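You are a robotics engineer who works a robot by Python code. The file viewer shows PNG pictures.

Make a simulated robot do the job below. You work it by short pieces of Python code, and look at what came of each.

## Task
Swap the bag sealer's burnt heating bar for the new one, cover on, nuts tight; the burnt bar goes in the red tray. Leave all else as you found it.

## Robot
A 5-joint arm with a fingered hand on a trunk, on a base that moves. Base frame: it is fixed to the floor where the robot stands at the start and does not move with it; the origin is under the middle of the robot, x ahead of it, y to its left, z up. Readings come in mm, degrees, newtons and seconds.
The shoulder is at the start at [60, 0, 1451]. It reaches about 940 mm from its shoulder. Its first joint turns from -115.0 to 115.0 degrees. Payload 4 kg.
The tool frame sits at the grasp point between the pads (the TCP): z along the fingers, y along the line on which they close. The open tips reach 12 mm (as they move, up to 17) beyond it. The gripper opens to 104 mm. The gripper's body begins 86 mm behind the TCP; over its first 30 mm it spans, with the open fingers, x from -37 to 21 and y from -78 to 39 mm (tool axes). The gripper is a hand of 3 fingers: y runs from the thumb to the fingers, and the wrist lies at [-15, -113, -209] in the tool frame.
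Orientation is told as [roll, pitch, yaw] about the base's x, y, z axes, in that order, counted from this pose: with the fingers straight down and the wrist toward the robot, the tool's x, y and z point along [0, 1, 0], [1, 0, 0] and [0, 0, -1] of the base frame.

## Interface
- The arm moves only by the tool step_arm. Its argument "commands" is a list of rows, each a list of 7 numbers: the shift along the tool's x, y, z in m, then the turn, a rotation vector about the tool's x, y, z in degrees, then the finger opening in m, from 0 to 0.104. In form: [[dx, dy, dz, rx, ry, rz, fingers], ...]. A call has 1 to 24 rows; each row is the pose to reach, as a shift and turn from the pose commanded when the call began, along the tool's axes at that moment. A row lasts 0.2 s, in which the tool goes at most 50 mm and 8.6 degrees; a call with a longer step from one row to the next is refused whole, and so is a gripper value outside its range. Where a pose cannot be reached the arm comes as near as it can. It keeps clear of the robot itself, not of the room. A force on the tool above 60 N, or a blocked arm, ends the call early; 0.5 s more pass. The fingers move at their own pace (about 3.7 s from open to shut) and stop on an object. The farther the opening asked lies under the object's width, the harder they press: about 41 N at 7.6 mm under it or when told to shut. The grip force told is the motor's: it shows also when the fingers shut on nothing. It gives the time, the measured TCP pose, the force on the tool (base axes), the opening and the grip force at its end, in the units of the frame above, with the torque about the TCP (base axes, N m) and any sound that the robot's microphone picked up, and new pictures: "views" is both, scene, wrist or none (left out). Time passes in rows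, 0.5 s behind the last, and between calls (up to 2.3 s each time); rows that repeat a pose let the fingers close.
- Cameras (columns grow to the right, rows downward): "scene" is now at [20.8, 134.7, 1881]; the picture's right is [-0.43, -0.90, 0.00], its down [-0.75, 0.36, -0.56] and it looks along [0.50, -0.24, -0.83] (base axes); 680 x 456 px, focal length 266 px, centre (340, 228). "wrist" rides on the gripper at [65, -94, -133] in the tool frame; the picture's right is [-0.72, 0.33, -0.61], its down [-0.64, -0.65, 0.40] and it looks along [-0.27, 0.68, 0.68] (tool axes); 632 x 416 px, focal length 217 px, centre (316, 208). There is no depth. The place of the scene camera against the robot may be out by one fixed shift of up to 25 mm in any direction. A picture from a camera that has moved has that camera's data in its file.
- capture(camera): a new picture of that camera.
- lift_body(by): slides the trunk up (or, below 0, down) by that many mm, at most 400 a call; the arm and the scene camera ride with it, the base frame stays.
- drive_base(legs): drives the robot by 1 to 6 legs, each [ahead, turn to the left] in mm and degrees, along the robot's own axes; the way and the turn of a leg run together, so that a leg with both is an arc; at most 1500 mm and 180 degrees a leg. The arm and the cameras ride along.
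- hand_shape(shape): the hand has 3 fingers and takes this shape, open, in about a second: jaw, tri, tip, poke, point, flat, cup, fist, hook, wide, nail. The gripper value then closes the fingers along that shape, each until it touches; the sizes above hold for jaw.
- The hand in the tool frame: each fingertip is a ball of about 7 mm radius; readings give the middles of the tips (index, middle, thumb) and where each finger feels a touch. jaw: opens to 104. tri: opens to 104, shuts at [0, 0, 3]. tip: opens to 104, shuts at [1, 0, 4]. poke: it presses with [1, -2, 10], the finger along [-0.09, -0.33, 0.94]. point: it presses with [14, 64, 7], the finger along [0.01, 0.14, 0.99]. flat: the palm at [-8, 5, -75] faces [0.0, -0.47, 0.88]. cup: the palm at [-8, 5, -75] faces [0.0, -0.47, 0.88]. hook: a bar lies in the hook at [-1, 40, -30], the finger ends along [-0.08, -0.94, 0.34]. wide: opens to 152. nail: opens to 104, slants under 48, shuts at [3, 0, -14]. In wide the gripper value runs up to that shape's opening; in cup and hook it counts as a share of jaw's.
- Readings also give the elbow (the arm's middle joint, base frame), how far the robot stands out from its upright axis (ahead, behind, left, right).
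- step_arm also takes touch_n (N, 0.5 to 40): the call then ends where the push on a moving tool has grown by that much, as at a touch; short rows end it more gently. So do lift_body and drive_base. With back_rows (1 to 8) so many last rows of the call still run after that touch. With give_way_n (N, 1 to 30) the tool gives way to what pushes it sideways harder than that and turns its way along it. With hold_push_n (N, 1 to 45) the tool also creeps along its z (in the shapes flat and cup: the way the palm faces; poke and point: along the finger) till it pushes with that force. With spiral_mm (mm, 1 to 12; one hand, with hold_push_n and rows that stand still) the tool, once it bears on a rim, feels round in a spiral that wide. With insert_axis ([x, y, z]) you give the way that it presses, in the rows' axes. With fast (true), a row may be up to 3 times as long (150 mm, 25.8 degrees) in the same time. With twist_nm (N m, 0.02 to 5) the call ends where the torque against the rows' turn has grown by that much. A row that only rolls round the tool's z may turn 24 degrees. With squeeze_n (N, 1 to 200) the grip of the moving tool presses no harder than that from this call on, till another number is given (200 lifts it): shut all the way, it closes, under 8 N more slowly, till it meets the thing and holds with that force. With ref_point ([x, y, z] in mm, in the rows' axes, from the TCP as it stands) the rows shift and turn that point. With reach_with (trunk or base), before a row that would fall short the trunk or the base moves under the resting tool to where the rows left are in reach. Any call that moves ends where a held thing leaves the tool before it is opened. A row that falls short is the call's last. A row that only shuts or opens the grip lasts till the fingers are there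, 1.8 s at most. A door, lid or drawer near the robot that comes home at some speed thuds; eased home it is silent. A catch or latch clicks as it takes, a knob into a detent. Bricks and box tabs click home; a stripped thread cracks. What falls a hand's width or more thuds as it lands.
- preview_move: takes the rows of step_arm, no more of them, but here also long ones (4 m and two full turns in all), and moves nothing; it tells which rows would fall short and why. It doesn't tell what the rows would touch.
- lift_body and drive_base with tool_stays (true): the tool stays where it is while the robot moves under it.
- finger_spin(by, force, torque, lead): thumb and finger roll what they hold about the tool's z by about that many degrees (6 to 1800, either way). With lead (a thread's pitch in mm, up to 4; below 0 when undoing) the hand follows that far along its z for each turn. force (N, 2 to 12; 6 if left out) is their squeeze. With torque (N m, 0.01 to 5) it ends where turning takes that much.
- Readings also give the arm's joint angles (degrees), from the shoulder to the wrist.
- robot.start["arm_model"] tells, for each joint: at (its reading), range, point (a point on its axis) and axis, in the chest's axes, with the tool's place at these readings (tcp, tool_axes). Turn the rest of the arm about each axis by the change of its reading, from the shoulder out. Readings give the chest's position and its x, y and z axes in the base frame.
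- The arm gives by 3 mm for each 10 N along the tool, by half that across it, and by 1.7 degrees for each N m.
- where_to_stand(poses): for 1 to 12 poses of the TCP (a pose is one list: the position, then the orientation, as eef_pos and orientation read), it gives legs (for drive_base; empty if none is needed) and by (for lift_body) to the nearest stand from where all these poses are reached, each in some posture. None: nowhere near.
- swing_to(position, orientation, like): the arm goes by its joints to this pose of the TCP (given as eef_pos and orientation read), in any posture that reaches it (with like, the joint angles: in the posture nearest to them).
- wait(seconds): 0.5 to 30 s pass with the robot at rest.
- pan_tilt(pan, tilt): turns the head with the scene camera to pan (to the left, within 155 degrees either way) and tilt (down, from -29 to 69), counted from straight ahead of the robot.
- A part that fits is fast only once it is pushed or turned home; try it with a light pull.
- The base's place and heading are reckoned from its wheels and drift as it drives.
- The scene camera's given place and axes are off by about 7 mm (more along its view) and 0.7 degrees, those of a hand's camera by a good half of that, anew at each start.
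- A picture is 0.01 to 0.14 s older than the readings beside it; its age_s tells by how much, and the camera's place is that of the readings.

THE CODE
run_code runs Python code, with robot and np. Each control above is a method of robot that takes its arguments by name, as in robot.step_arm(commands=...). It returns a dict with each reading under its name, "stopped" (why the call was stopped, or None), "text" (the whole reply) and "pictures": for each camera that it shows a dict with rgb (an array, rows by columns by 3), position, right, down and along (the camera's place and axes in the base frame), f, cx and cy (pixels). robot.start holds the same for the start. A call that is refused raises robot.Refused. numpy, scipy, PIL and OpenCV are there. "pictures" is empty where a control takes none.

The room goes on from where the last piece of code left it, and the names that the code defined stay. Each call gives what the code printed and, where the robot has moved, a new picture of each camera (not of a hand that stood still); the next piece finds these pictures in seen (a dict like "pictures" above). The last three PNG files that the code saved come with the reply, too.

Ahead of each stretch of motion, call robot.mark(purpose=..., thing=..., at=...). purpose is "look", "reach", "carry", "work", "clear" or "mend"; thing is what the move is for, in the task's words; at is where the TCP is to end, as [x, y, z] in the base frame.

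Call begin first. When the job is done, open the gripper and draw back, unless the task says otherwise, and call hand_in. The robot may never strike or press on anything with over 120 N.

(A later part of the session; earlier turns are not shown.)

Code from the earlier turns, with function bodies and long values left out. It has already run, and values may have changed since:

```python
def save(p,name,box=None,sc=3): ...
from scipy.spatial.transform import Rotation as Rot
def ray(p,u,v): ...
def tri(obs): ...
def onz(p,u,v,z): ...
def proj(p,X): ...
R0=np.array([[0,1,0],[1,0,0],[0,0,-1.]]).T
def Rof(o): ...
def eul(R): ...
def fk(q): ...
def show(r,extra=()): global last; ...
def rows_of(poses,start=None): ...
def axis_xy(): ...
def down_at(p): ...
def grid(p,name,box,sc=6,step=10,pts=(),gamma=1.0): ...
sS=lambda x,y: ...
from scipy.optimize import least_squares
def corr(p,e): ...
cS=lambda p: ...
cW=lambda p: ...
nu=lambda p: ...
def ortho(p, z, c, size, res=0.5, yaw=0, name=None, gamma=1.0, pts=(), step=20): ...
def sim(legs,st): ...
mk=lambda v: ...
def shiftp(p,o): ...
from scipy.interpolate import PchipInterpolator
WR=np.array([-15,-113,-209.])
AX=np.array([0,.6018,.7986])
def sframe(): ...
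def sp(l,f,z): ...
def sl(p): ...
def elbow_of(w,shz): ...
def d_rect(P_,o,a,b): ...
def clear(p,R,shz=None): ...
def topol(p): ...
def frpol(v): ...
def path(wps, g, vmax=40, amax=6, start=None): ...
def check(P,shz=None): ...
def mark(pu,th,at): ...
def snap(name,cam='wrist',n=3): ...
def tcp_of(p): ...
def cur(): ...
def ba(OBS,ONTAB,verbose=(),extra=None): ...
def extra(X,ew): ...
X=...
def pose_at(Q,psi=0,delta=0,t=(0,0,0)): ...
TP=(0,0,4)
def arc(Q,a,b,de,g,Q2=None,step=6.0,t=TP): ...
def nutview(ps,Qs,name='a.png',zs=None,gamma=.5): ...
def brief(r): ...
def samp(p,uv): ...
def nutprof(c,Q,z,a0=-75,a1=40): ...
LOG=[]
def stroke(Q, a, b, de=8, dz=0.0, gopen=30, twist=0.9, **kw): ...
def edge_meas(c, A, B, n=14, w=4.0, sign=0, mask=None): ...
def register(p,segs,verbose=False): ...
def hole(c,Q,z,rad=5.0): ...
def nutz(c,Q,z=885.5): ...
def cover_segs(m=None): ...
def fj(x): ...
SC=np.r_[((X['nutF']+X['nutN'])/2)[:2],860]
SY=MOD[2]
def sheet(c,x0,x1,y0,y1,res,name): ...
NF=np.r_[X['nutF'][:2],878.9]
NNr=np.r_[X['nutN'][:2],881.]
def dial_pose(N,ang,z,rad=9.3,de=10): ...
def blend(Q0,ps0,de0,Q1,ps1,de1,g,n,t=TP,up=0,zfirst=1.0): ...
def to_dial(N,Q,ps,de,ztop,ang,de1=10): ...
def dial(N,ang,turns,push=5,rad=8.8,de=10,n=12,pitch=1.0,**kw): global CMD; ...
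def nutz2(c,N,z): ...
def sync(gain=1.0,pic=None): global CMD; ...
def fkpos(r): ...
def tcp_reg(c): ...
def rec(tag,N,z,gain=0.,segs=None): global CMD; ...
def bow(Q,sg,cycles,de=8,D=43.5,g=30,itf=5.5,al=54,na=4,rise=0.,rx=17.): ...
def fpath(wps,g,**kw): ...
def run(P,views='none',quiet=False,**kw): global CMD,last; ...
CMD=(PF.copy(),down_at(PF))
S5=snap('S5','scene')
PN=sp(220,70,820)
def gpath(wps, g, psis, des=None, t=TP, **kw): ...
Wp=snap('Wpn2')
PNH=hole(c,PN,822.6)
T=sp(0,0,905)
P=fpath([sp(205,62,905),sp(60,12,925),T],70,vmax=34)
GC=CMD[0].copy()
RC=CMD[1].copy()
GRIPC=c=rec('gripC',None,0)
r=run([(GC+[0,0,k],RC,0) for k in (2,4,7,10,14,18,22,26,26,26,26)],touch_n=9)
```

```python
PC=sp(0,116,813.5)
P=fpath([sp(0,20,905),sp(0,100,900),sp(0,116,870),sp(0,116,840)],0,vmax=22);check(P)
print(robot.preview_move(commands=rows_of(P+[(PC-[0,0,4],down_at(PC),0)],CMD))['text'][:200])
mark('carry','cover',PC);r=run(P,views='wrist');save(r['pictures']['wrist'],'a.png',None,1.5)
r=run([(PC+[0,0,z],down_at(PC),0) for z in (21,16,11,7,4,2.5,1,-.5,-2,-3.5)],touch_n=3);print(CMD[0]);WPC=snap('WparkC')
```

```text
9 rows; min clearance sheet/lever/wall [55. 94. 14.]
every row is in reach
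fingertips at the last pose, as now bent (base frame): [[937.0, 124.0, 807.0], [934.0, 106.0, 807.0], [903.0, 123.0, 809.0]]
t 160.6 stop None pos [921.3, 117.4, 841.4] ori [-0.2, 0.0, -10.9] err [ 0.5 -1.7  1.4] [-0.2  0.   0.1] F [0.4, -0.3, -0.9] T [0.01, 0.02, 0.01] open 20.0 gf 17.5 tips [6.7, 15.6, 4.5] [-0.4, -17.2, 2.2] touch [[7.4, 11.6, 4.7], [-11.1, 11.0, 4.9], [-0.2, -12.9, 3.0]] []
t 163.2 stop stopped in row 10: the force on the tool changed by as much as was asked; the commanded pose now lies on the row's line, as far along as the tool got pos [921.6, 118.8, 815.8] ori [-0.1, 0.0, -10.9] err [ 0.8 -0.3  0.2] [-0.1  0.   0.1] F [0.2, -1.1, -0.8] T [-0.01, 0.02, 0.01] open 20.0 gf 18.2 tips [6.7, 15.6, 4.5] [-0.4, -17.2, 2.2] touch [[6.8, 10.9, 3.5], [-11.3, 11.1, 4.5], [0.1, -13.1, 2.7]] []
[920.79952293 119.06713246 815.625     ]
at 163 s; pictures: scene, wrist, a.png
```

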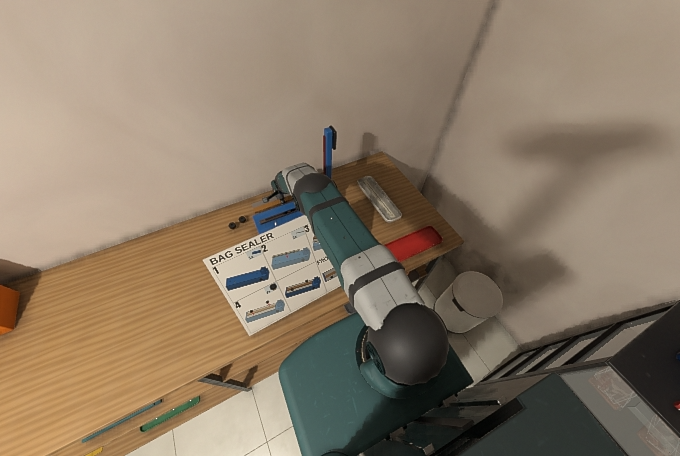

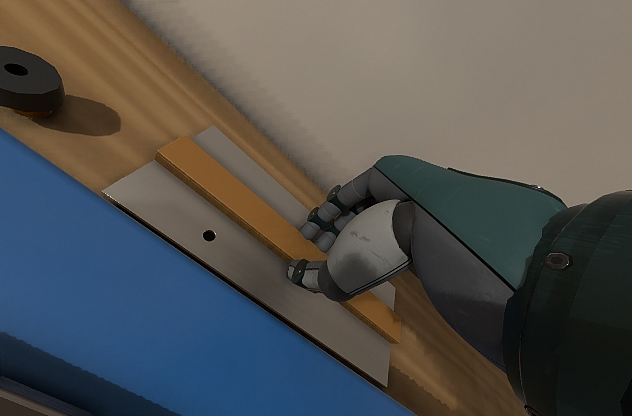

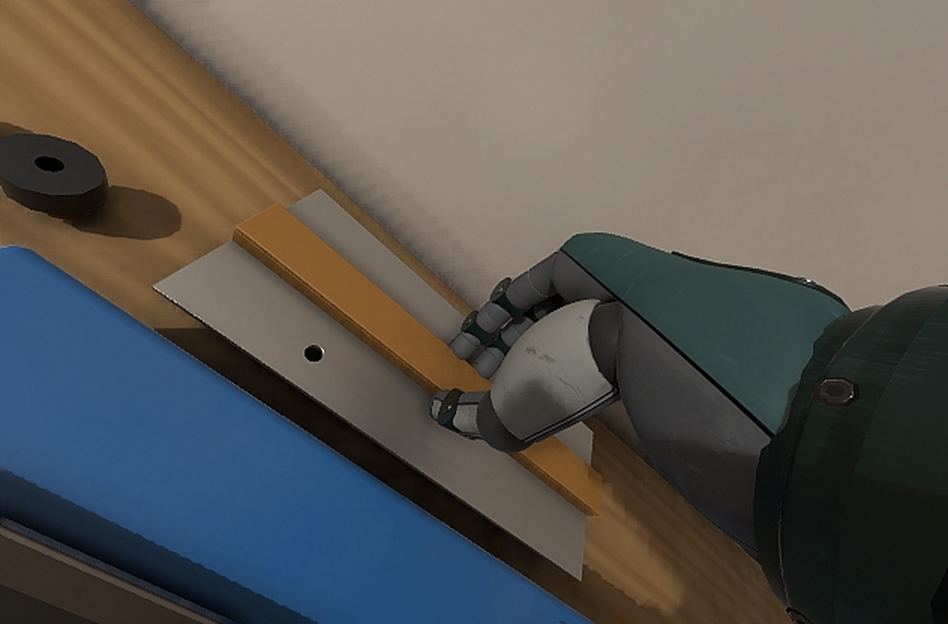

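```python
PC[2]=814.6;RP=down_at(PC)
mark('clear','cover',PC+[0,0,40])
r=run([(PC,RP,0),(PC,RP,34),(PC,RP,34)]+[(PC+[0,0,z],RP,34) for z in (6,20,40)]);WPC2=snap('WparkC2')
T=sp(0,0,912)
P=fpath([sp(0,108,905),sp(0,30,922),T],60,vmax=30);check(P);mark('reach','burnt heating bar',T)
r=run(P);WB1=snap('WB1')
grid(cW(WB1),'a.png',(90,150,270,300),7,10,pts=[np.r_[NNr[:2],860.5],sp(103,0,868)],gamma=.6)
grid(cW(WB1),'b.png',(250,240,420,416),6,10,pts=[np.r_[NF[:2],860.5],sp(-103,0,868)],gamma=.6)
```

```text
t 165.5 stop None pos [920.8, 119.7, 854.0] ori [-0.1, 0.0, -10.9] err [ 0.   0.6 -0.6] [-0.1  0.   0.1] F [0.4, 0.2, 0.1] T [-0.01, -0.03, -0.01] open 34.2 gf 0.0 tips [4.8, 23.3, 4.2] [0.1, -25.9, 2.5] touch None []
7 rows; min clearance sheet/lever/wall [54. 94. 15.]
t 167.4 stop None pos [806.5, 142.4, 912.6] ori [-0.1, -0.1, -10.9] err [-0.7  0.1  0.6] [-0.1 -0.1  0. ] F [0.8, -0.5, 0.1] T [0.0, -0.01, -0.01] open 58.8 gf 0.0 tips [5.8, 37.2, 3.5] [0.3, -38.2, 2.7] touch None []
at 167 s; pictures: scene, wrist, a.png, b.png
```

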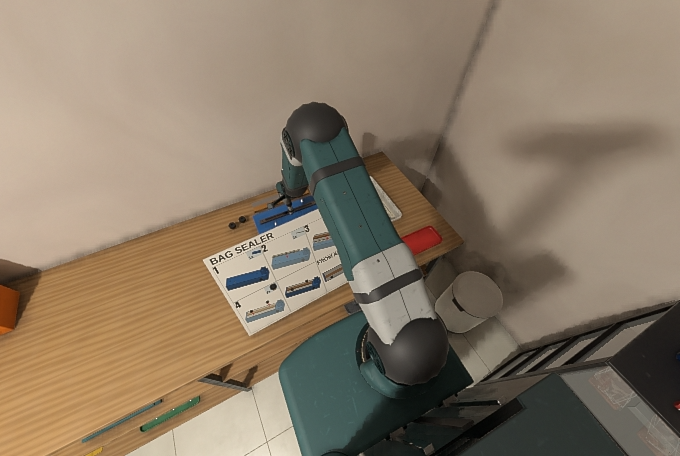

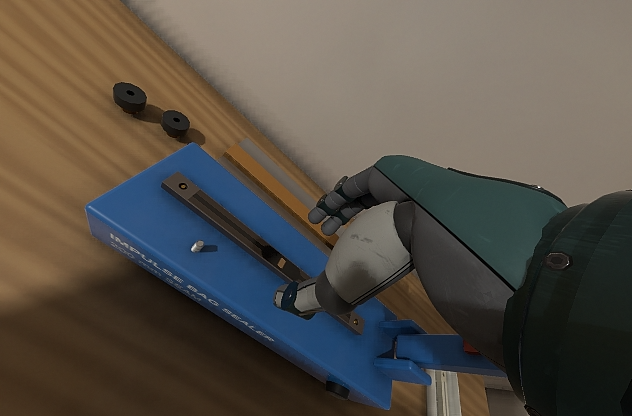

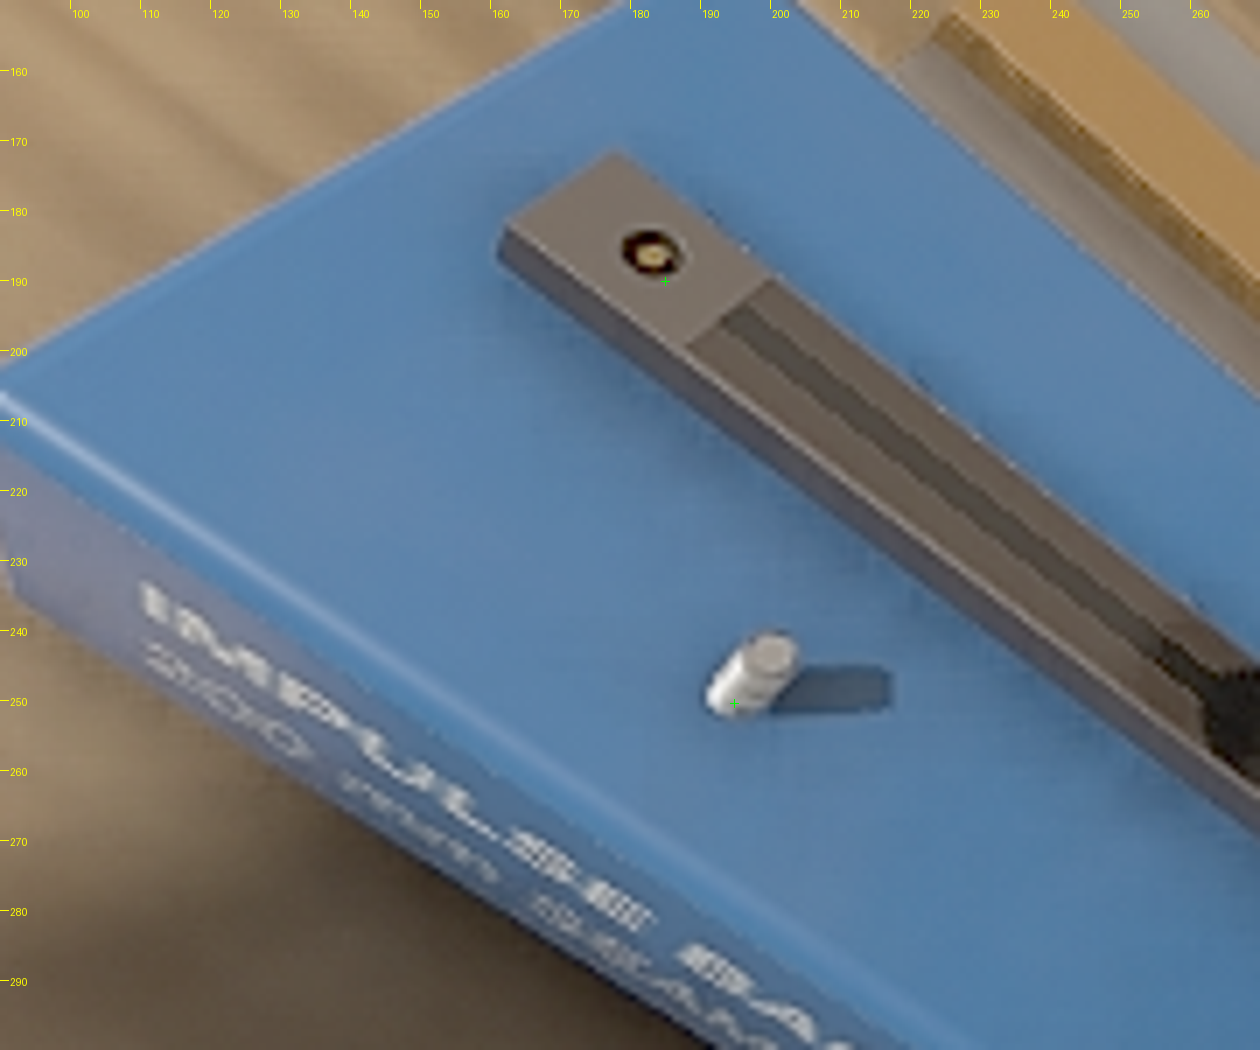

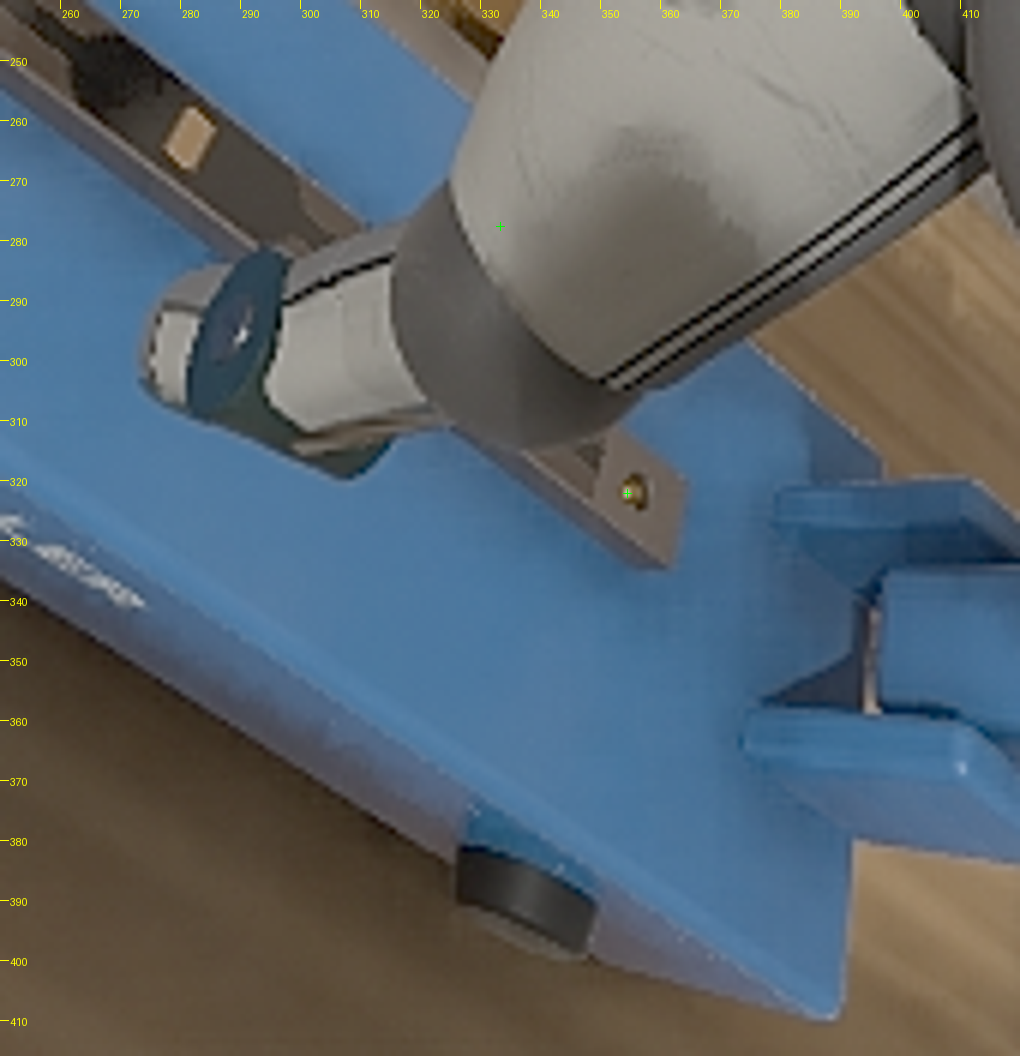

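```python
def body_segs(m=None):
    b1,k1,a1,b2,k2,a2=BOD if m is None else m
    return [(sp(128,b1+k1,860),sp(-128,b1-k1,860),24),(sp(a1,44,860),sp(a1,-44,860),12),(sp(125,-b2+k2,801),sp(-110,-b2-k2,801),16),(sp(-a2,-46,860),sp(-a2,-28,860),5)]
BOD=np.array([50,0,135,50,0,185.])
refs=[register(p,cover_segs()) for t,p in LOG if t in('overC','overC2','atC','gripC')]
for w in (6,2.5):
    M=[]
    for c in refs:
        for i,(A,B,n) in enumerate(body_segs()):
            M+=[(c,i,(P_-A)@(B-A)/((B-A)@(B-A)),u,nm) for P_,u,nm in edge_meas(c,A,B,n,w)]
    def f(m):
        S_=body_segs(m);return [(proj(c,S_[i][0]+t*(S_[i][1]-S_[i][0]))-u)@nm for c,i,t,u,nm in M]
    o=least_squares(f,BOD,loss='soft_l1',f_scale=.3);BOD=o.x;print(BOD.round(2),len(M),np.bincount([m[1] for m in M]),np.median(abs(o.fun)))
cb=register(WB1,body_segs(),True);print('reg err',tcp_reg(cb)[0]-CMD[0])
for z in (868.5,869.5,870.5): print(z,[sl(onz(cb,u,v,z)) for u,v in ((183,186),(356,321.8),(178,171),(162,181.7),(364.8,320),(362.3,335))])
ortho(cb,869.5,SC,(290,110),.22,SY,'a.png',gamma=.6,step=10)
grid(cb,'b.png',(70,130,420,416),3.4,20,pts=[A+(B-A)*t for A,B,n in body_segs() for t in np.linspace(0,1,n//2)],gamma=.6)
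```

```text
[ 49.03   0.06 134.28  49.14   0.18 182.13] 168 [41 48 64 15] 0.15931489139528016
[ 49.01   0.08 134.24  49.15   0.12 182.02] 168 [41 48 63 16] 0.14221015459817185
reg 44 [-1.49 -1.56  0.98] [ 0.02 -0.14  0.21] med 0.22
reg err [-0.57411028 -1.17517607  0.15677589]
868.5 [array([105.5,   1. , 868.5]), array([-105.6,   -0.2,  868.5]), array([117.1,   8.9, 868.5]), array([117.2,  -7. , 868.5]), array([-117.5,    7.9,  868.5]), array([-117.9,   -7.7,  868.5])]
869.5 [array([105.3,   0.4, 869.5]), array([-104.7,   -0.8,  869.5]), array([116.8,   8.3, 869.5]), array([116.9,  -7.6, 869.5]), array([-116.5,    7.4,  869.5]), array([-116.8,   -8.2,  869.5])]
870.5 [array([105.1,  -0.1, 870.5]), array([-103.7,   -1.3,  870.5]), array([116.6,   7.7, 870.5]), array([116.6,  -8. , 870.5]), array([-115.5,    6.7,  870.5]), array([-115.8,   -8.7,  870.5])]
at 167 s; pictures: a.png, b.png
```

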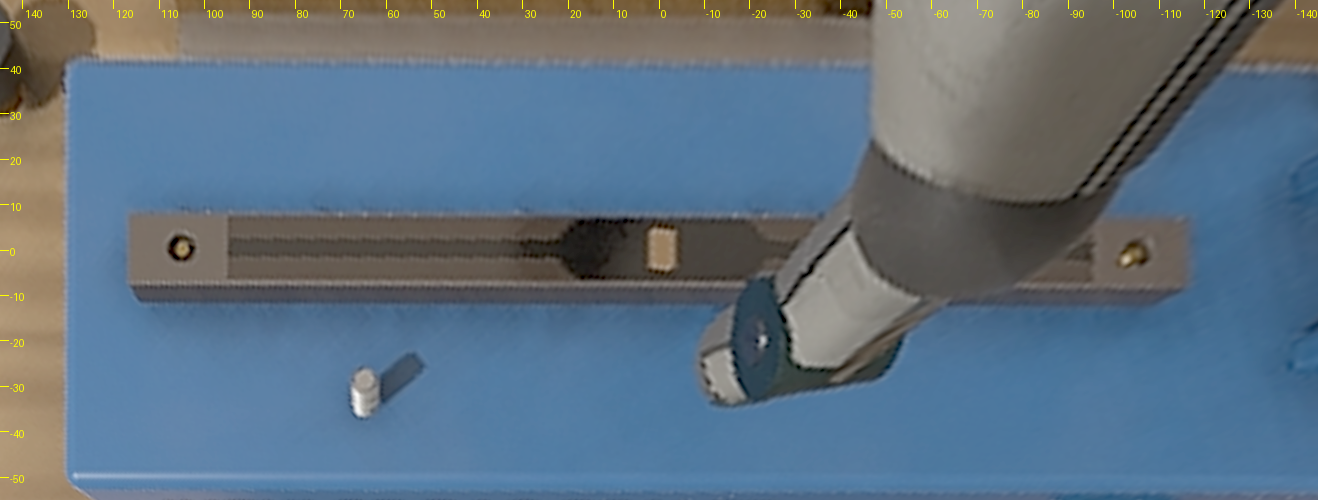

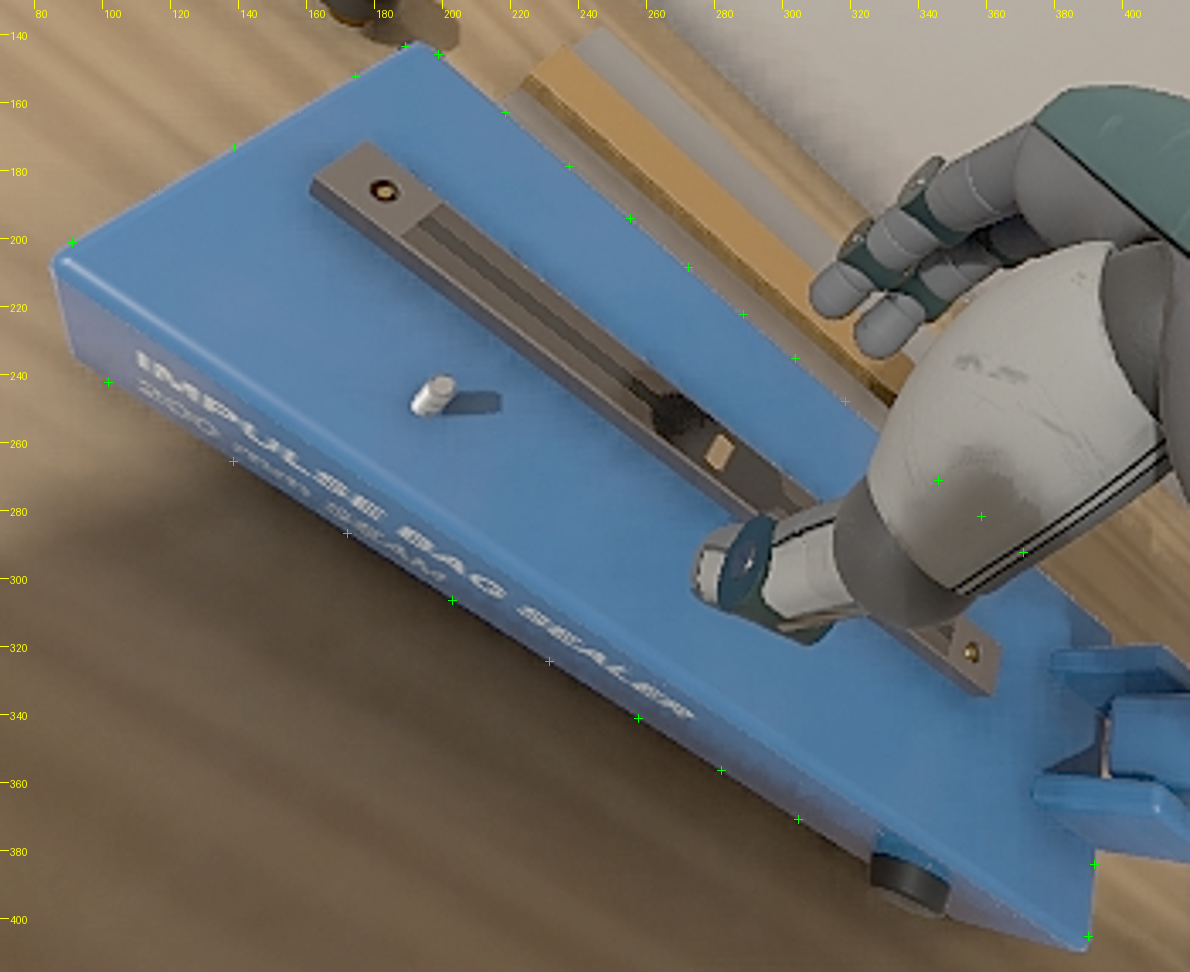

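```python
CMD=(CMD[0]+.7*(tcp_reg(cb)[0]-CMD[0]),CMD[1]);RB=down_at(SC)
mark('reach','burnt heating bar',sp(0,0,873))
r=run([(sp(0,0,z),RB,28) for z in (908,901,894,888,883,880)]);c=rec('overB',None,0,gain=.6,segs=body_segs())
r=run([(sp(0,0,z),RB,28) for z in (877,875,873.5,872,870.5,869)],touch_n=2.5);c=rec('atB',None,0,segs=body_segs());print(CMD[0],tcp_reg(c)[0])
GB=CMD[0]-[0,0,.5]
r=run([(GB,RB,28)]+[(GB,RB,0)]*3,squeeze_n=12);GRIPB=c=rec('gripB',None,0,segs=body_segs());print(r['fingertips'])
mark('carry','burnt heating bar',GB+[0,0,24])
r=run([(GB+[0,0,k],RB,0) for k in (1.5,3,5,8,12,16,20,24,24,24)],touch_n=9);LIFTB=c=rec('liftB',None,0,segs=body_segs());print(r['fingertips'])
grid(c,'b.png',(120,120,420,380),4,20,gamma=.6)
```

```text
t 169.0 stop None pos [806.9, 143.3, 879.0] ori [-0.1, 0.0, -10.8] err [-0.3  1.  -1. ] [-0.1  0.   0.1] F [-0.1, 1.1, -0.3] T [0.01, -0.01, 0.02] open 25.1 gf 0.1 tips [6.5, 21.3, 3.7] [-0.4, -20.9, 2.7] touch None []
    overB  reg err [ 0.8  0.6 -0.9] cam err [ 1.3  2.  -2. ]
t 170.7 stop stopped in row 6: the force on the tool changed by as much as was asked; the commanded pose now lies on the row's line, as far along as the tool got pos [807.2, 142.8, 872.5] ori [-0.1, 0.0, -10.8] err [0.  0.5 0.2] [-0.1  0.   0.1] F [0.3, -0.7, 0.1] T [0.04, 0.05, 0.03] open 26.0 gf 0.0 tips [6.5, 21.3, 3.7] [-0.1, -22.0, 2.7] touch [None, None, [3.0, -24.8, 11.8]] []
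    atB  reg err [-0.2  0.3  0.3] cam err [ 0.   0.8 -0.1]
[807.15624869 142.33097181 872.3       ] [806.97756818 142.59773158 872.61329962]
t 172.3 stop None pos [807.2, 143.0, 872.5] ori [-0.1, 0.0, -10.8] err [0.  0.7 0.7] [-0.1  0.   0.1] F [-0.36, -0.36, 1.85] T [0.0, 0.03, 0.01] open 10.6 gf 12.0 tips [5.9, 13.3, 4.8] [-0.2, -12.3, 3.2] touch [[5.8, 8.2, 4.2], [-10.1, 8.5, 5.4], [-0.4, -9.4, 4.6]] []
    gripB  reg err [-0.2  0.4  0.8] cam err [0.  0.9 0.4]
[[5.9, 13.3, 4.8], [-11.0, 13.2, 4.7], [-0.2, -12.3, 3.2]]
t 174.5 stop None pos [805.9, 142.0, 894.6] ori [-0.1, 0.1, -10.9] err [-1.3 -0.3 -1.2] [-0.1  0.1  0. ] F [-1.29, -4.93, -2.27] T [0.02, 0.0, 0.0] open 9.7 gf 11.6 tips [5.9, 13.3, 4.8] [-1.4, -12.9, 2.6] touch [[6.9, 8.1, 3.5], [-11.9, 8.4, 5.9], [-1.2, -8.1, 2.8]] []
    liftB  reg err [-0.4 -1.  -0.6] cam err [-0.5 -0.3 -0.7]
[[5.9, 13.3, 4.8], [-11.4, 12.8, 5.0], [-1.4, -12.9, 2.6]]
at 175 s; pictures: scene, wrist, b.png
```

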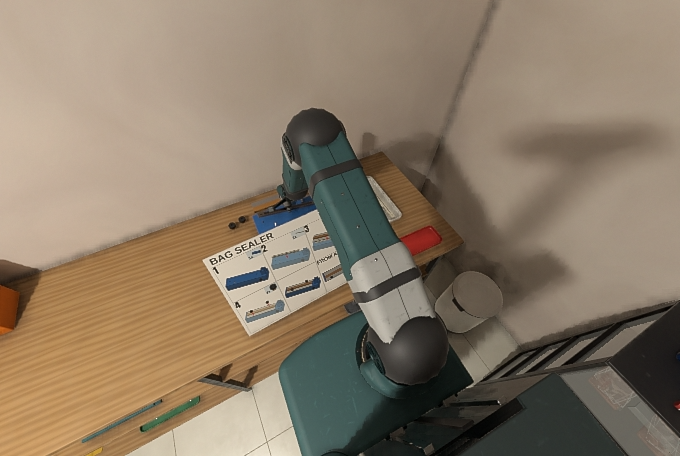

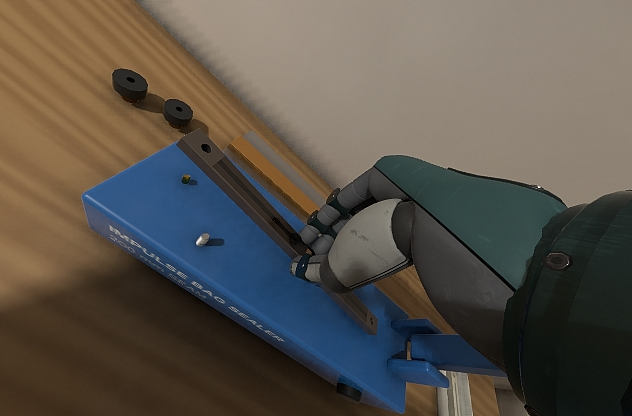

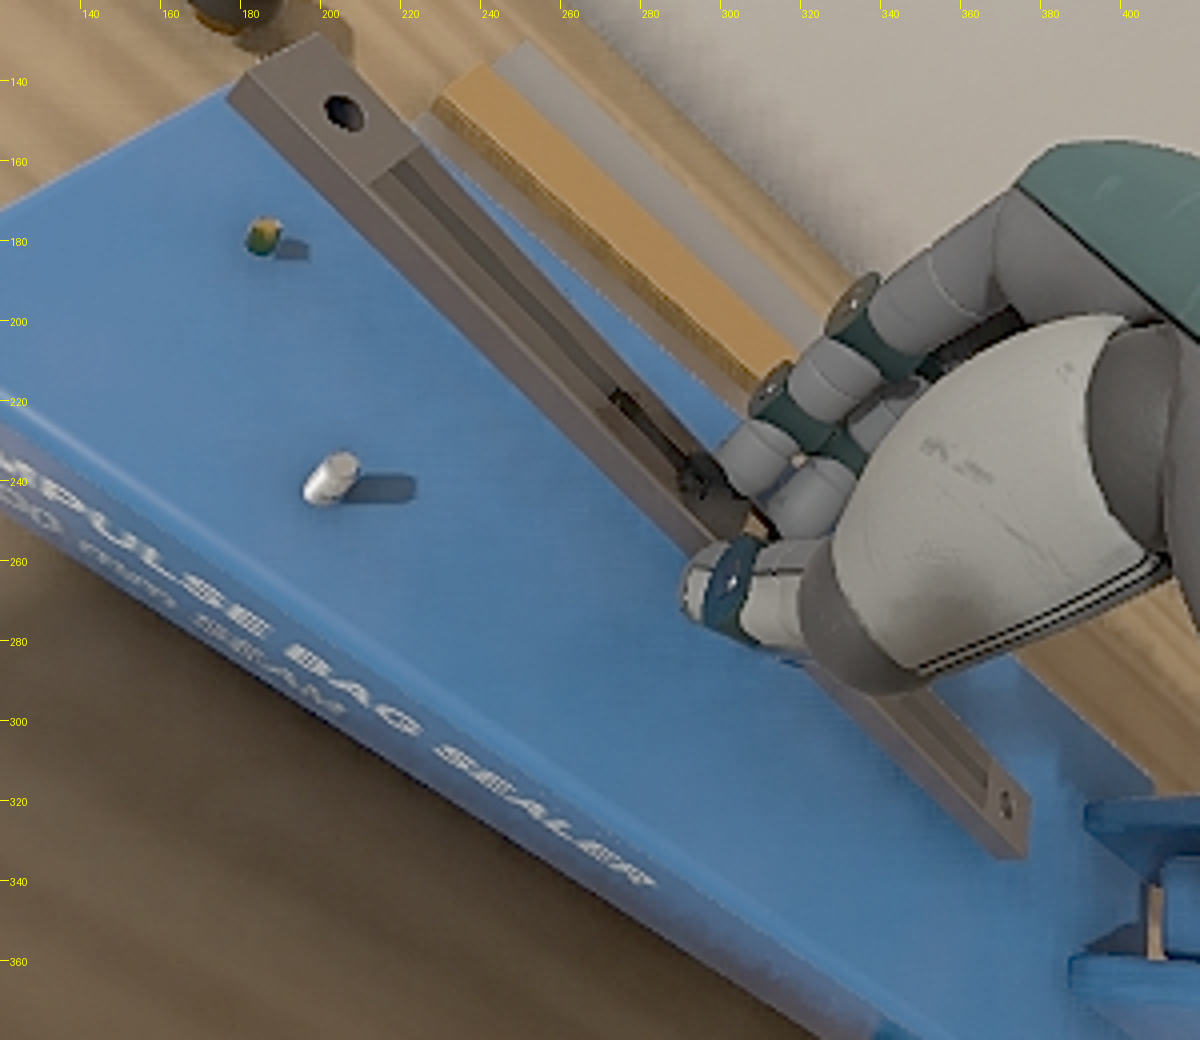

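```python
mark('mend','burnt heating bar',sp(0,6.5,872.3))
P=[(sp(l,f,z),None,0) for l,f,z in ((-1,.5,891),(-.8,2.5,886),(-.5,5,881),(-.3,6.5,877),(-.2,6.5,874),(-.2,6.5,872.3))];P=[(p,down_at(p),g) for p,_,g in P]
r=run(P,touch_n=8);c=rec('lowB',None,0,gain=.5,segs=body_segs())
ortho(c,869.3,SC,(290,110),.22,SY,'a.png',gamma=.6,step=10)
```

```text
t 176.6 stop None pos [812.9, 142.3, 872.1] ori [-0.1, 0.0, -10.8] err [-0.6  1.5 -0.2] [-0.1  0.   0.2] F [0.8, -1.1, 1.9] T [-0.07, 0.02, -0.01] open 9.9 gf 12.0 tips [5.9, 13.3, 4.8] [0.4, -13.3, 3.4] touch [[5.9, 8.6, 4.3], [-10.9, 6.6, 3.9], [-0.2, -7.6, 3.1]] []
    lowB  reg err [-0.7  0.3  0.3] cam err [-1.2  0.3 -1. ]
at 177 s; pictures: scene, wrist, a.png
```

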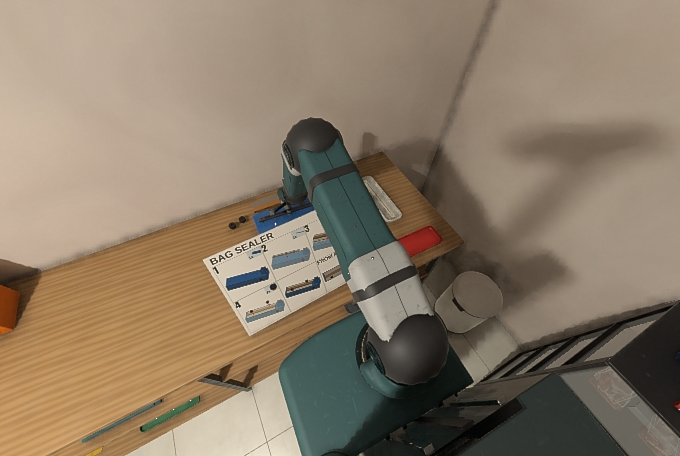

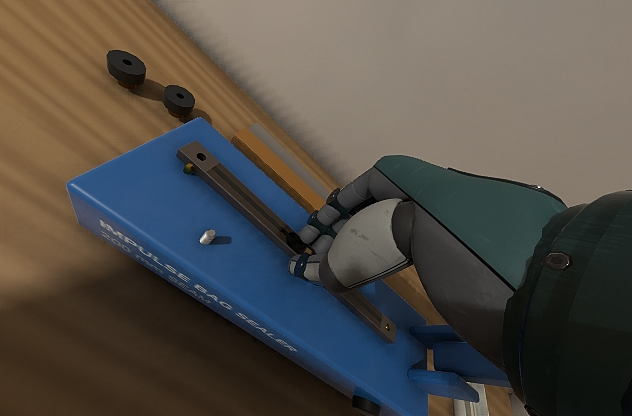

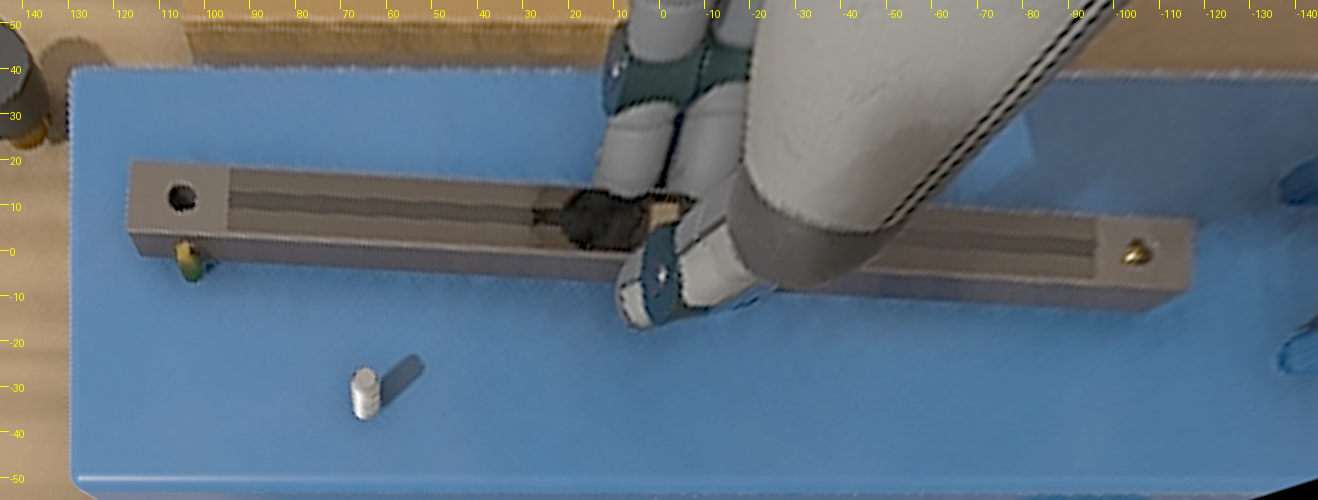

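```python
def dp(l,f,z,g): p=sp(l,f,z);return (p,down_at(p),g)
mark('mend','burnt heating bar',sp(-32,4,872))
r=run([(*CMD,22),dp(-6,5.5,874,22),dp(-18,5,874.5,22),dp(-29,4.2,874,22),dp(-32,4,872,22),dp(-32,4,871.8,22)]+[dp(-32,4,871.8,0)]*3,squeeze_n=28);c=rec('gripB2',None,0,gain=.3,segs=body_segs());print(r['fingertips'])
r=run([dp(-32,4,z,0) for z in (873,874.5,876,877.5,877.5,877.5)],touch_n=12);c2=rec('liftB2',None,0,segs=body_segs())
ortho(c,869.3,SC,(290,110),.22,SY,'a.png',gamma=.6,step=10);ortho(c2,869.3+5,SC,(290,110),.22,SY,'b.png',gamma=.6,step=10)
```

```text
t 179.8 stop None pos [805.0, 110.8, 871.9] ori [0.0, -0.1, -13.7] err [0.3 0.6 0.1] [-0.  -0.1  0.3] F [0.05, 0.36, 4.16] T [0.02, -0.06, 0.03] open 8.8 gf 28.5 tips [4.4, 12.2, 5.4] [0.4, -13.3, 3.4] touch [[5.7, 8.9, 5.0], [-11.4, 7.3, 3.0], [-0.2, -8.1, 2.7]] []
    gripB2  reg err [1.1 0.  0.3] cam err [ 1.7  0.6 -0.6]
[[4.4, 12.2, 5.4], [-10.8, 10.6, 4.0], [0.4, -13.3, 3.4]]
t 181.2 stop None pos [803.5, 111.8, 876.6] ori [-0.2, 0.0, -13.9] err [-1.2  1.6 -0.9] [-0.2  0.   0.1] F [1.08, -0.03, -0.46] T [-0.02, 0.02, 0.03] open 8.4 gf 28.0 tips [4.4, 12.2, 5.4] [-1.6, -12.6, 3.3] touch [[4.6, 8.2, 3.9], [-11.1, 8.1, 2.9], [-1.1, -8.1, 2.5]] []
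    liftB2  reg err [ 0.5  0.7 -2. ] cam err [ 0.8  0.3 -2.7]
at 181 s; pictures: scene, wrist, a.png, b.png
```

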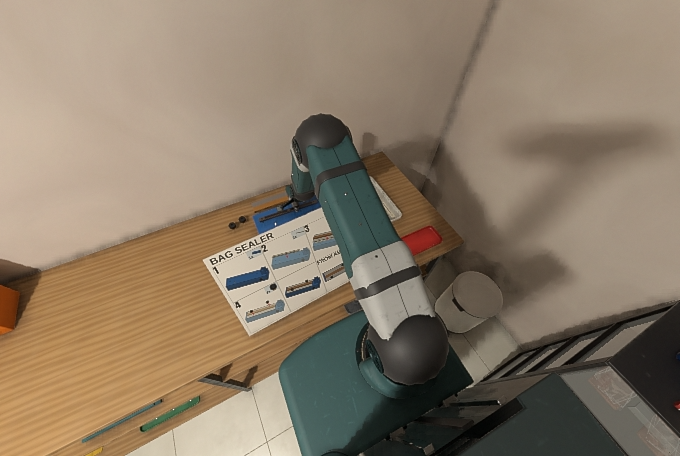

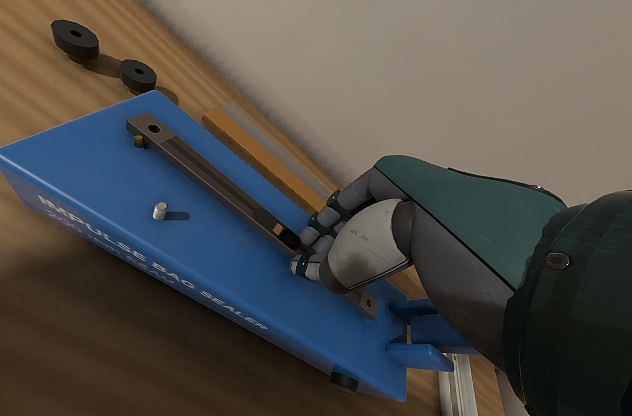

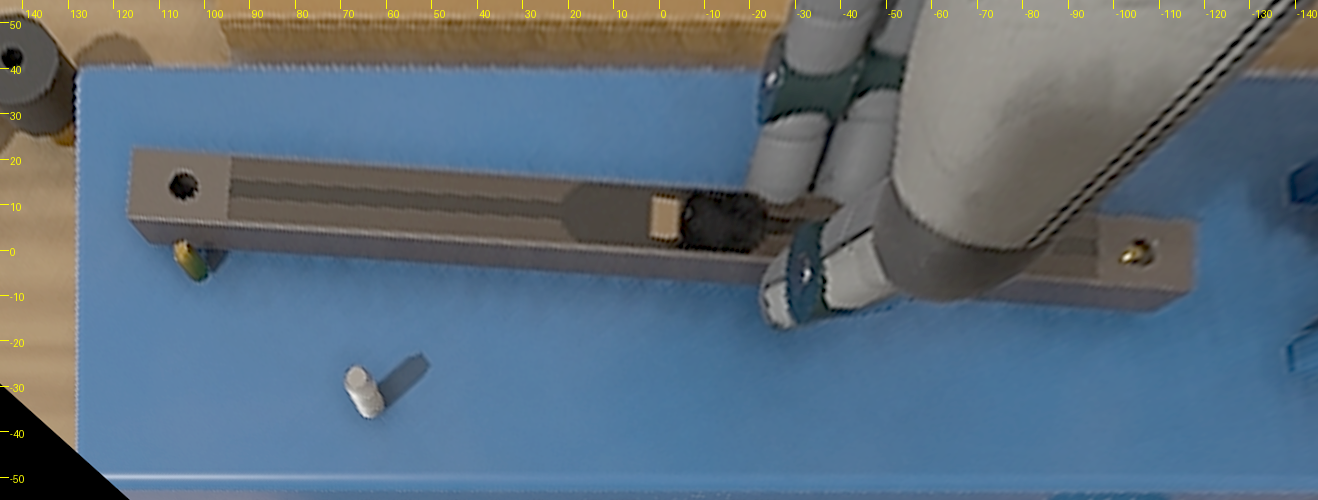

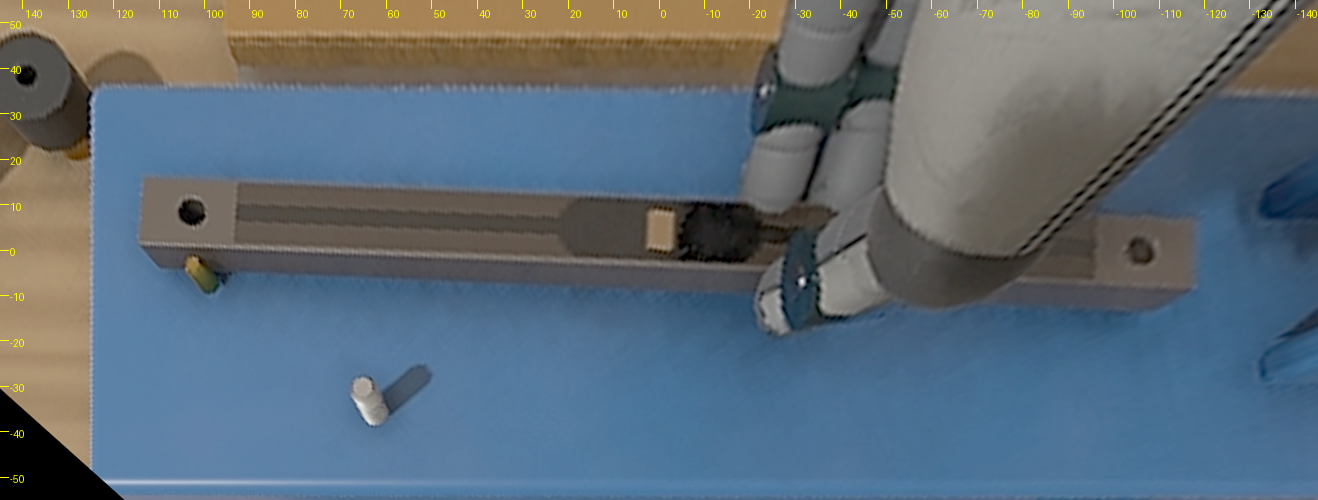

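```python
mark('carry','burnt heating bar',sp(-22,0,915))
r=run([dp(l,f,z,0) for l,f,z in ((-32,4,880),(-32,4,884),(-32,4,890),(-30,3,899),(-25,1,909),(-22,0,915))],touch_n=8);c=rec('liftB3',None,0,gain=.5,segs=body_segs());PINS=c
ortho(c,869.3+43,SC,(290,110),.22,SY,'a.png',gamma=.6,step=10);ortho(c,868.5,SC,(290,110),.22,SY,'b.png',gamma=.6,step=10,pts=[sp(105,0,0),sp(-105,0,0)])
s5=cS(S5);ortho(s5,815,(600,-150),(500,640),.6,-10.1,'c.png',step=40)
```

```text
t 183.4 stop None pos [802.2, 121.0, 914.2] ori [-0.2, 0.0, -12.8] err [-0.5  0.2 -0.8] [-0.2  0.   0.3] F [0.1, 0.2, -0.7] T [0.0, -0.01, 0.0] open 8.4 gf 27.8 tips [4.4, 12.2, 5.4] [0.0, -13.6, 3.1] touch [[5.1, 8.2, 3.6], [-11.4, 8.0, 2.8], [-1.1, -8.7, 2.7]] []
    liftB3  reg err [ 0.2  0.4 -0.9] cam err [ 0.1  0.3 -0.9]
at 183 s; pictures: scene, wrist, a.png, b.png, c.png
```

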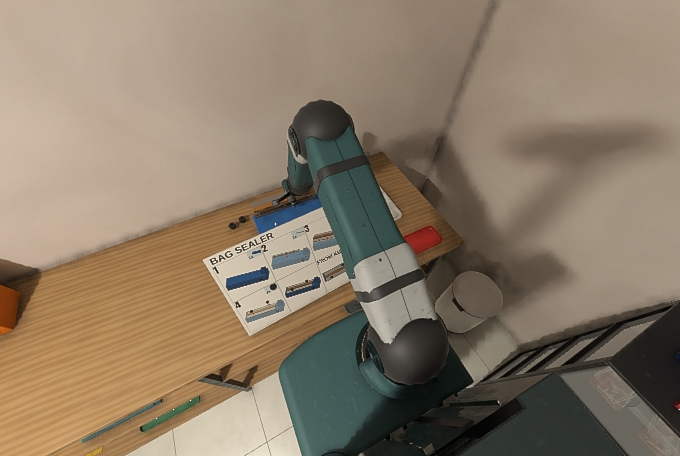

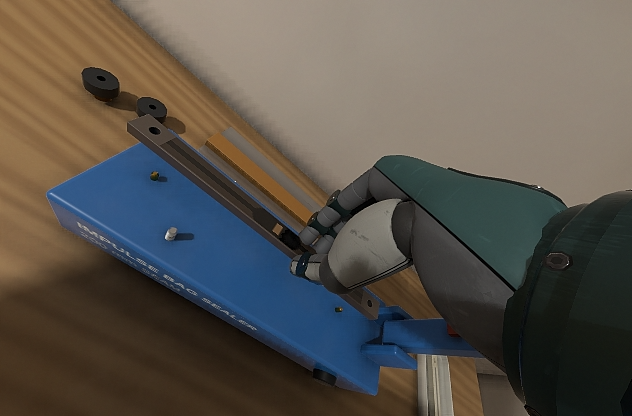

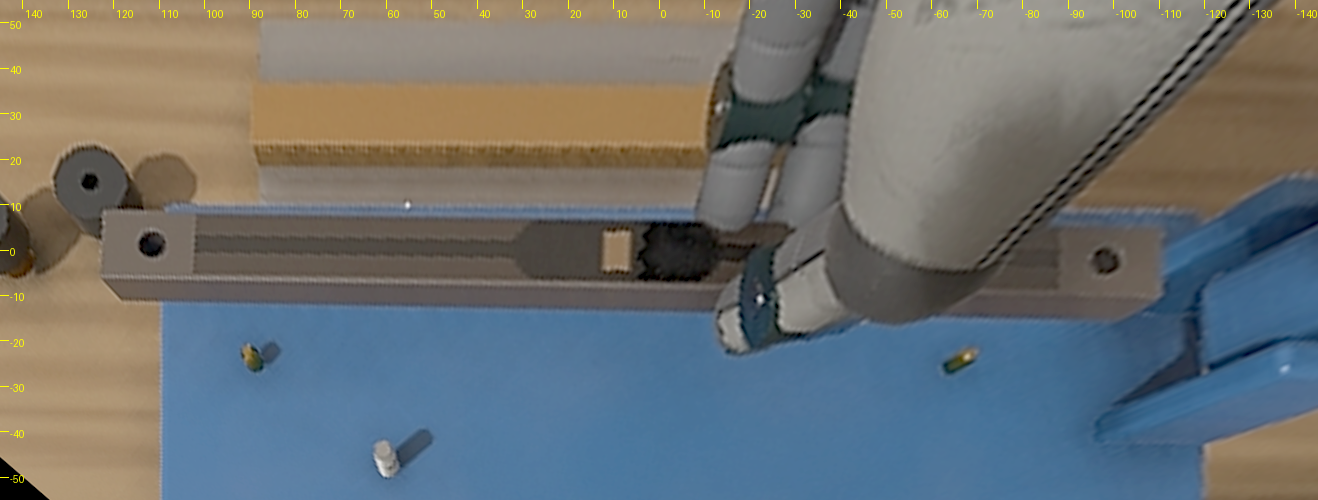

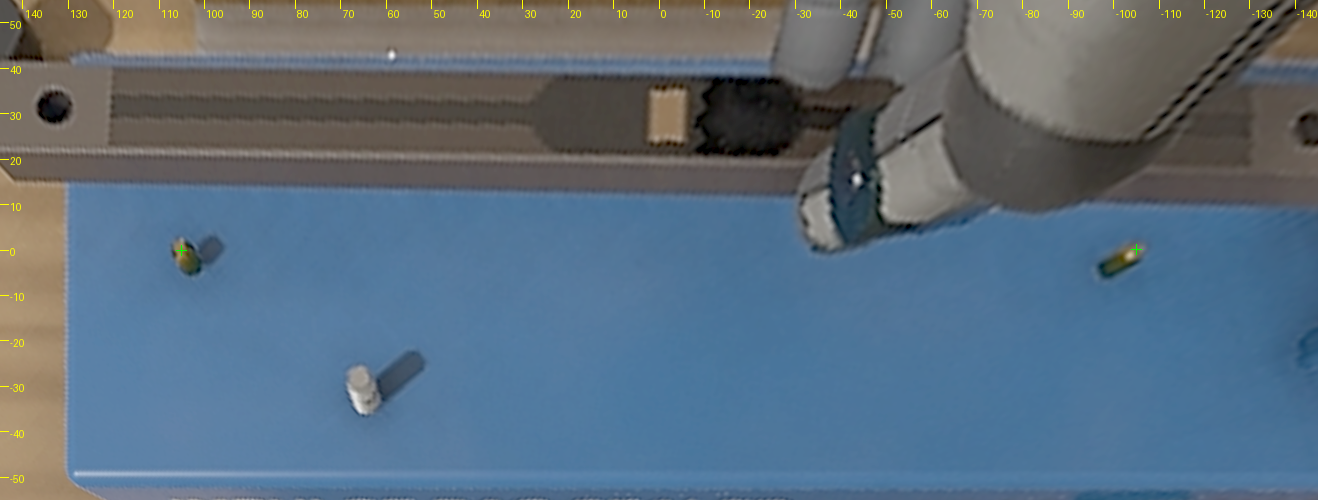

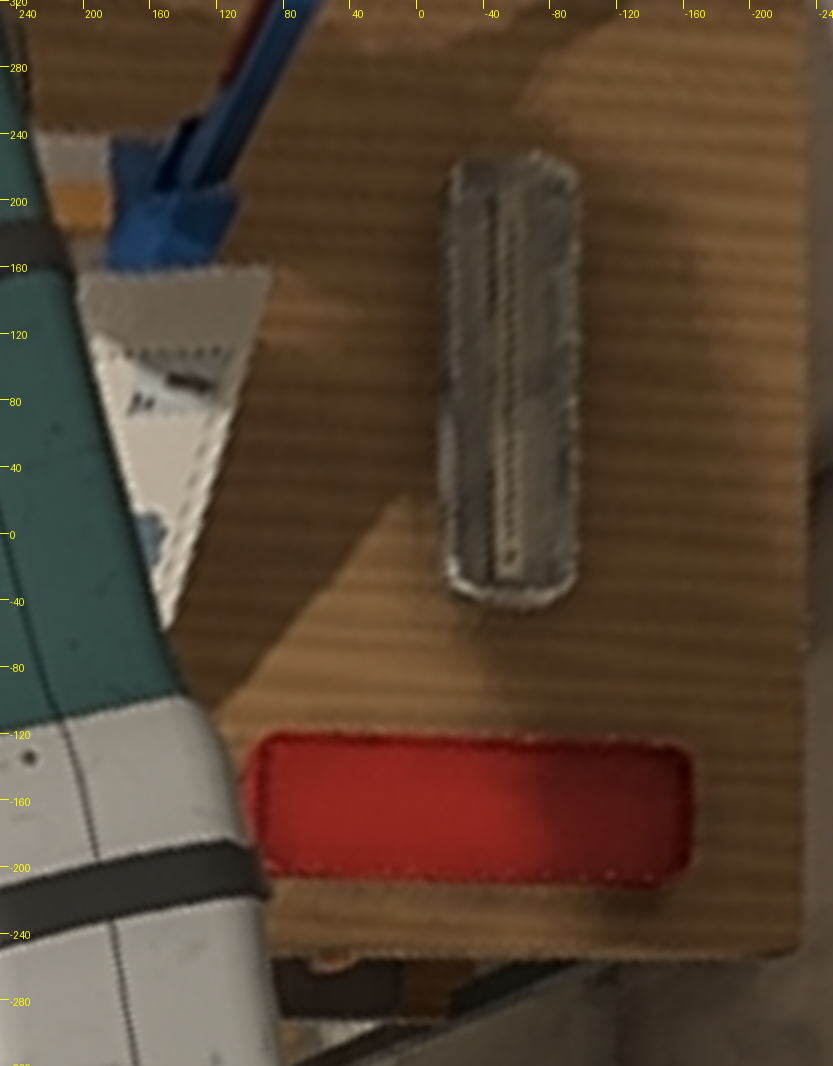

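```python
E0=np.degrees(np.arcsin(AX[2]))
def pose_er(Q,e,rho,t=(0,0,0)):
    Q=np.array(Q,float);c=axis_xy();ph=np.arctan2(*(Q[:2]-c)[::-1])
    for _ in range(15):
        R=Rot.from_euler('z',ph).as_matrix()@Rot.from_euler('y',e-E0,degrees=True).as_matrix()@R0@Rot.from_rotvec(AX*np.radians(rho)).as_matrix()
        p=Q-R@np.array(t,float);w=p+R@WR;ph=np.arctan2(*(w[:2]-c)[::-1])
    return p,R
def yaw_of(R): return np.degrees(np.arctan2(R[1,0],R[0,0]))-90
def keypath(keys,g,t,vmax=38,rmax=7.5):
    # keys: (point, e, rho); the first is the start
    Q=np.array([np.r_[topol(k[0]),k[1],k[2]] for k in keys]);Cc=np.array([k[0] for k in keys],float)
    tk=np.r_[0,np.cumsum(np.linalg.norm(np.diff(Cc,axis=0),axis=1)+2*abs(np.diff(Q[:,3]))+2*abs(np.diff(Q[:,4]))+1e-6)]
    f=PchipInterpolator(tk,Q);tt=np.linspace(0,tk[-1],200);po=lambda u:pose_er(frpol(f(u)[:3]),*f(u)[3:],t);PP=[po(u) for u in tt]
    c=np.r_[0,np.cumsum([max(np.linalg.norm(b[0]-a[0])/vmax,np.degrees(Rot.from_matrix(a[1].T@b[1]).magnitude())/rmax) for a,b in zip(PP,PP[1:])])]
    n=int(np.ceil(c[-1]+1.5));w=np.ones(n)
    if n>=4: w[[0,-1]]=.4;w[[1,-2]]=.85
    return [(*po(np.interp(k,c,tt)),g) for k in np.cumsum(w)/w.sum()*c[-1]]
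def barclear(P,tb):
    out=[]
    for p,R,g in P:
        B=np.array([p+R@(np.array(tb)+[x,0,0]) for x in np.linspace(-112,112,15)])
        out.append([(d_rect(B,X['shTR'],X['shTL']-X['shTR'],X['shBR']-X['shTR'])-12).min(),(d_rect(B,sp(-160,0,860),sp(-185,0,860)-sp(-160,0,860),np.array([0,0,330.]))-22).min()])
    print('bar clearance sheet/lever',np.min(out,0).round())
TB=(32,0,7.5);RT=np.array([432.1,-151.6,0]);RY=-8.7
from scipy.optimize import brentq
rho=brentq(lambda r:yaw_of(pose_er(RT+[0,0,860],90,r,TB)[1])-RY,-90,0);print(rho)
Q0=CMD[0]+CMD[1]@np.array(TB)
keys=[(Q0,E0,0),(sp(15,-15,1020),E0+6,0),(frpol([np.radians(-14),545,1108]),72,0),(frpol([np.radians(-32),495,1125]),86,-12),(frpol([np.radians(-53),470,1060]),90,rho*.8),(RT+[0,0,865],90,rho)]
P=keypath(keys,0,TB);check(P);barclear(P,TB)
print(robot.preview_move(commands=rows_of(P[:24],CMD))['text'][:400]);print(robot.preview_move(commands=rows_of(P[::2]+[(*pose_er(RT+[0,0,810],90,rho,TB),0)],CMD))['text'][:400])
```

```text
-50.407472933372944
23 rows; min clearance sheet/lever/wall [ 65.  13. 131.]
bar clearance sheet/lever [37. 38.]
every row is in reach
fingertips at the last pose, as now bent (base frame): [[440.0, -181.0, 860.0], [438.0, -197.0, 860.0], [421.0, -183.0, 876.0]]
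every row is in reach
fingertips at the last pose, as now bent (base frame): [[440.0, -181.0, 805.0], [438.0, -197.0, 805.0], [420.0, -183.0, 821.0]]
at 183 s; pictures: scene, wrist
```

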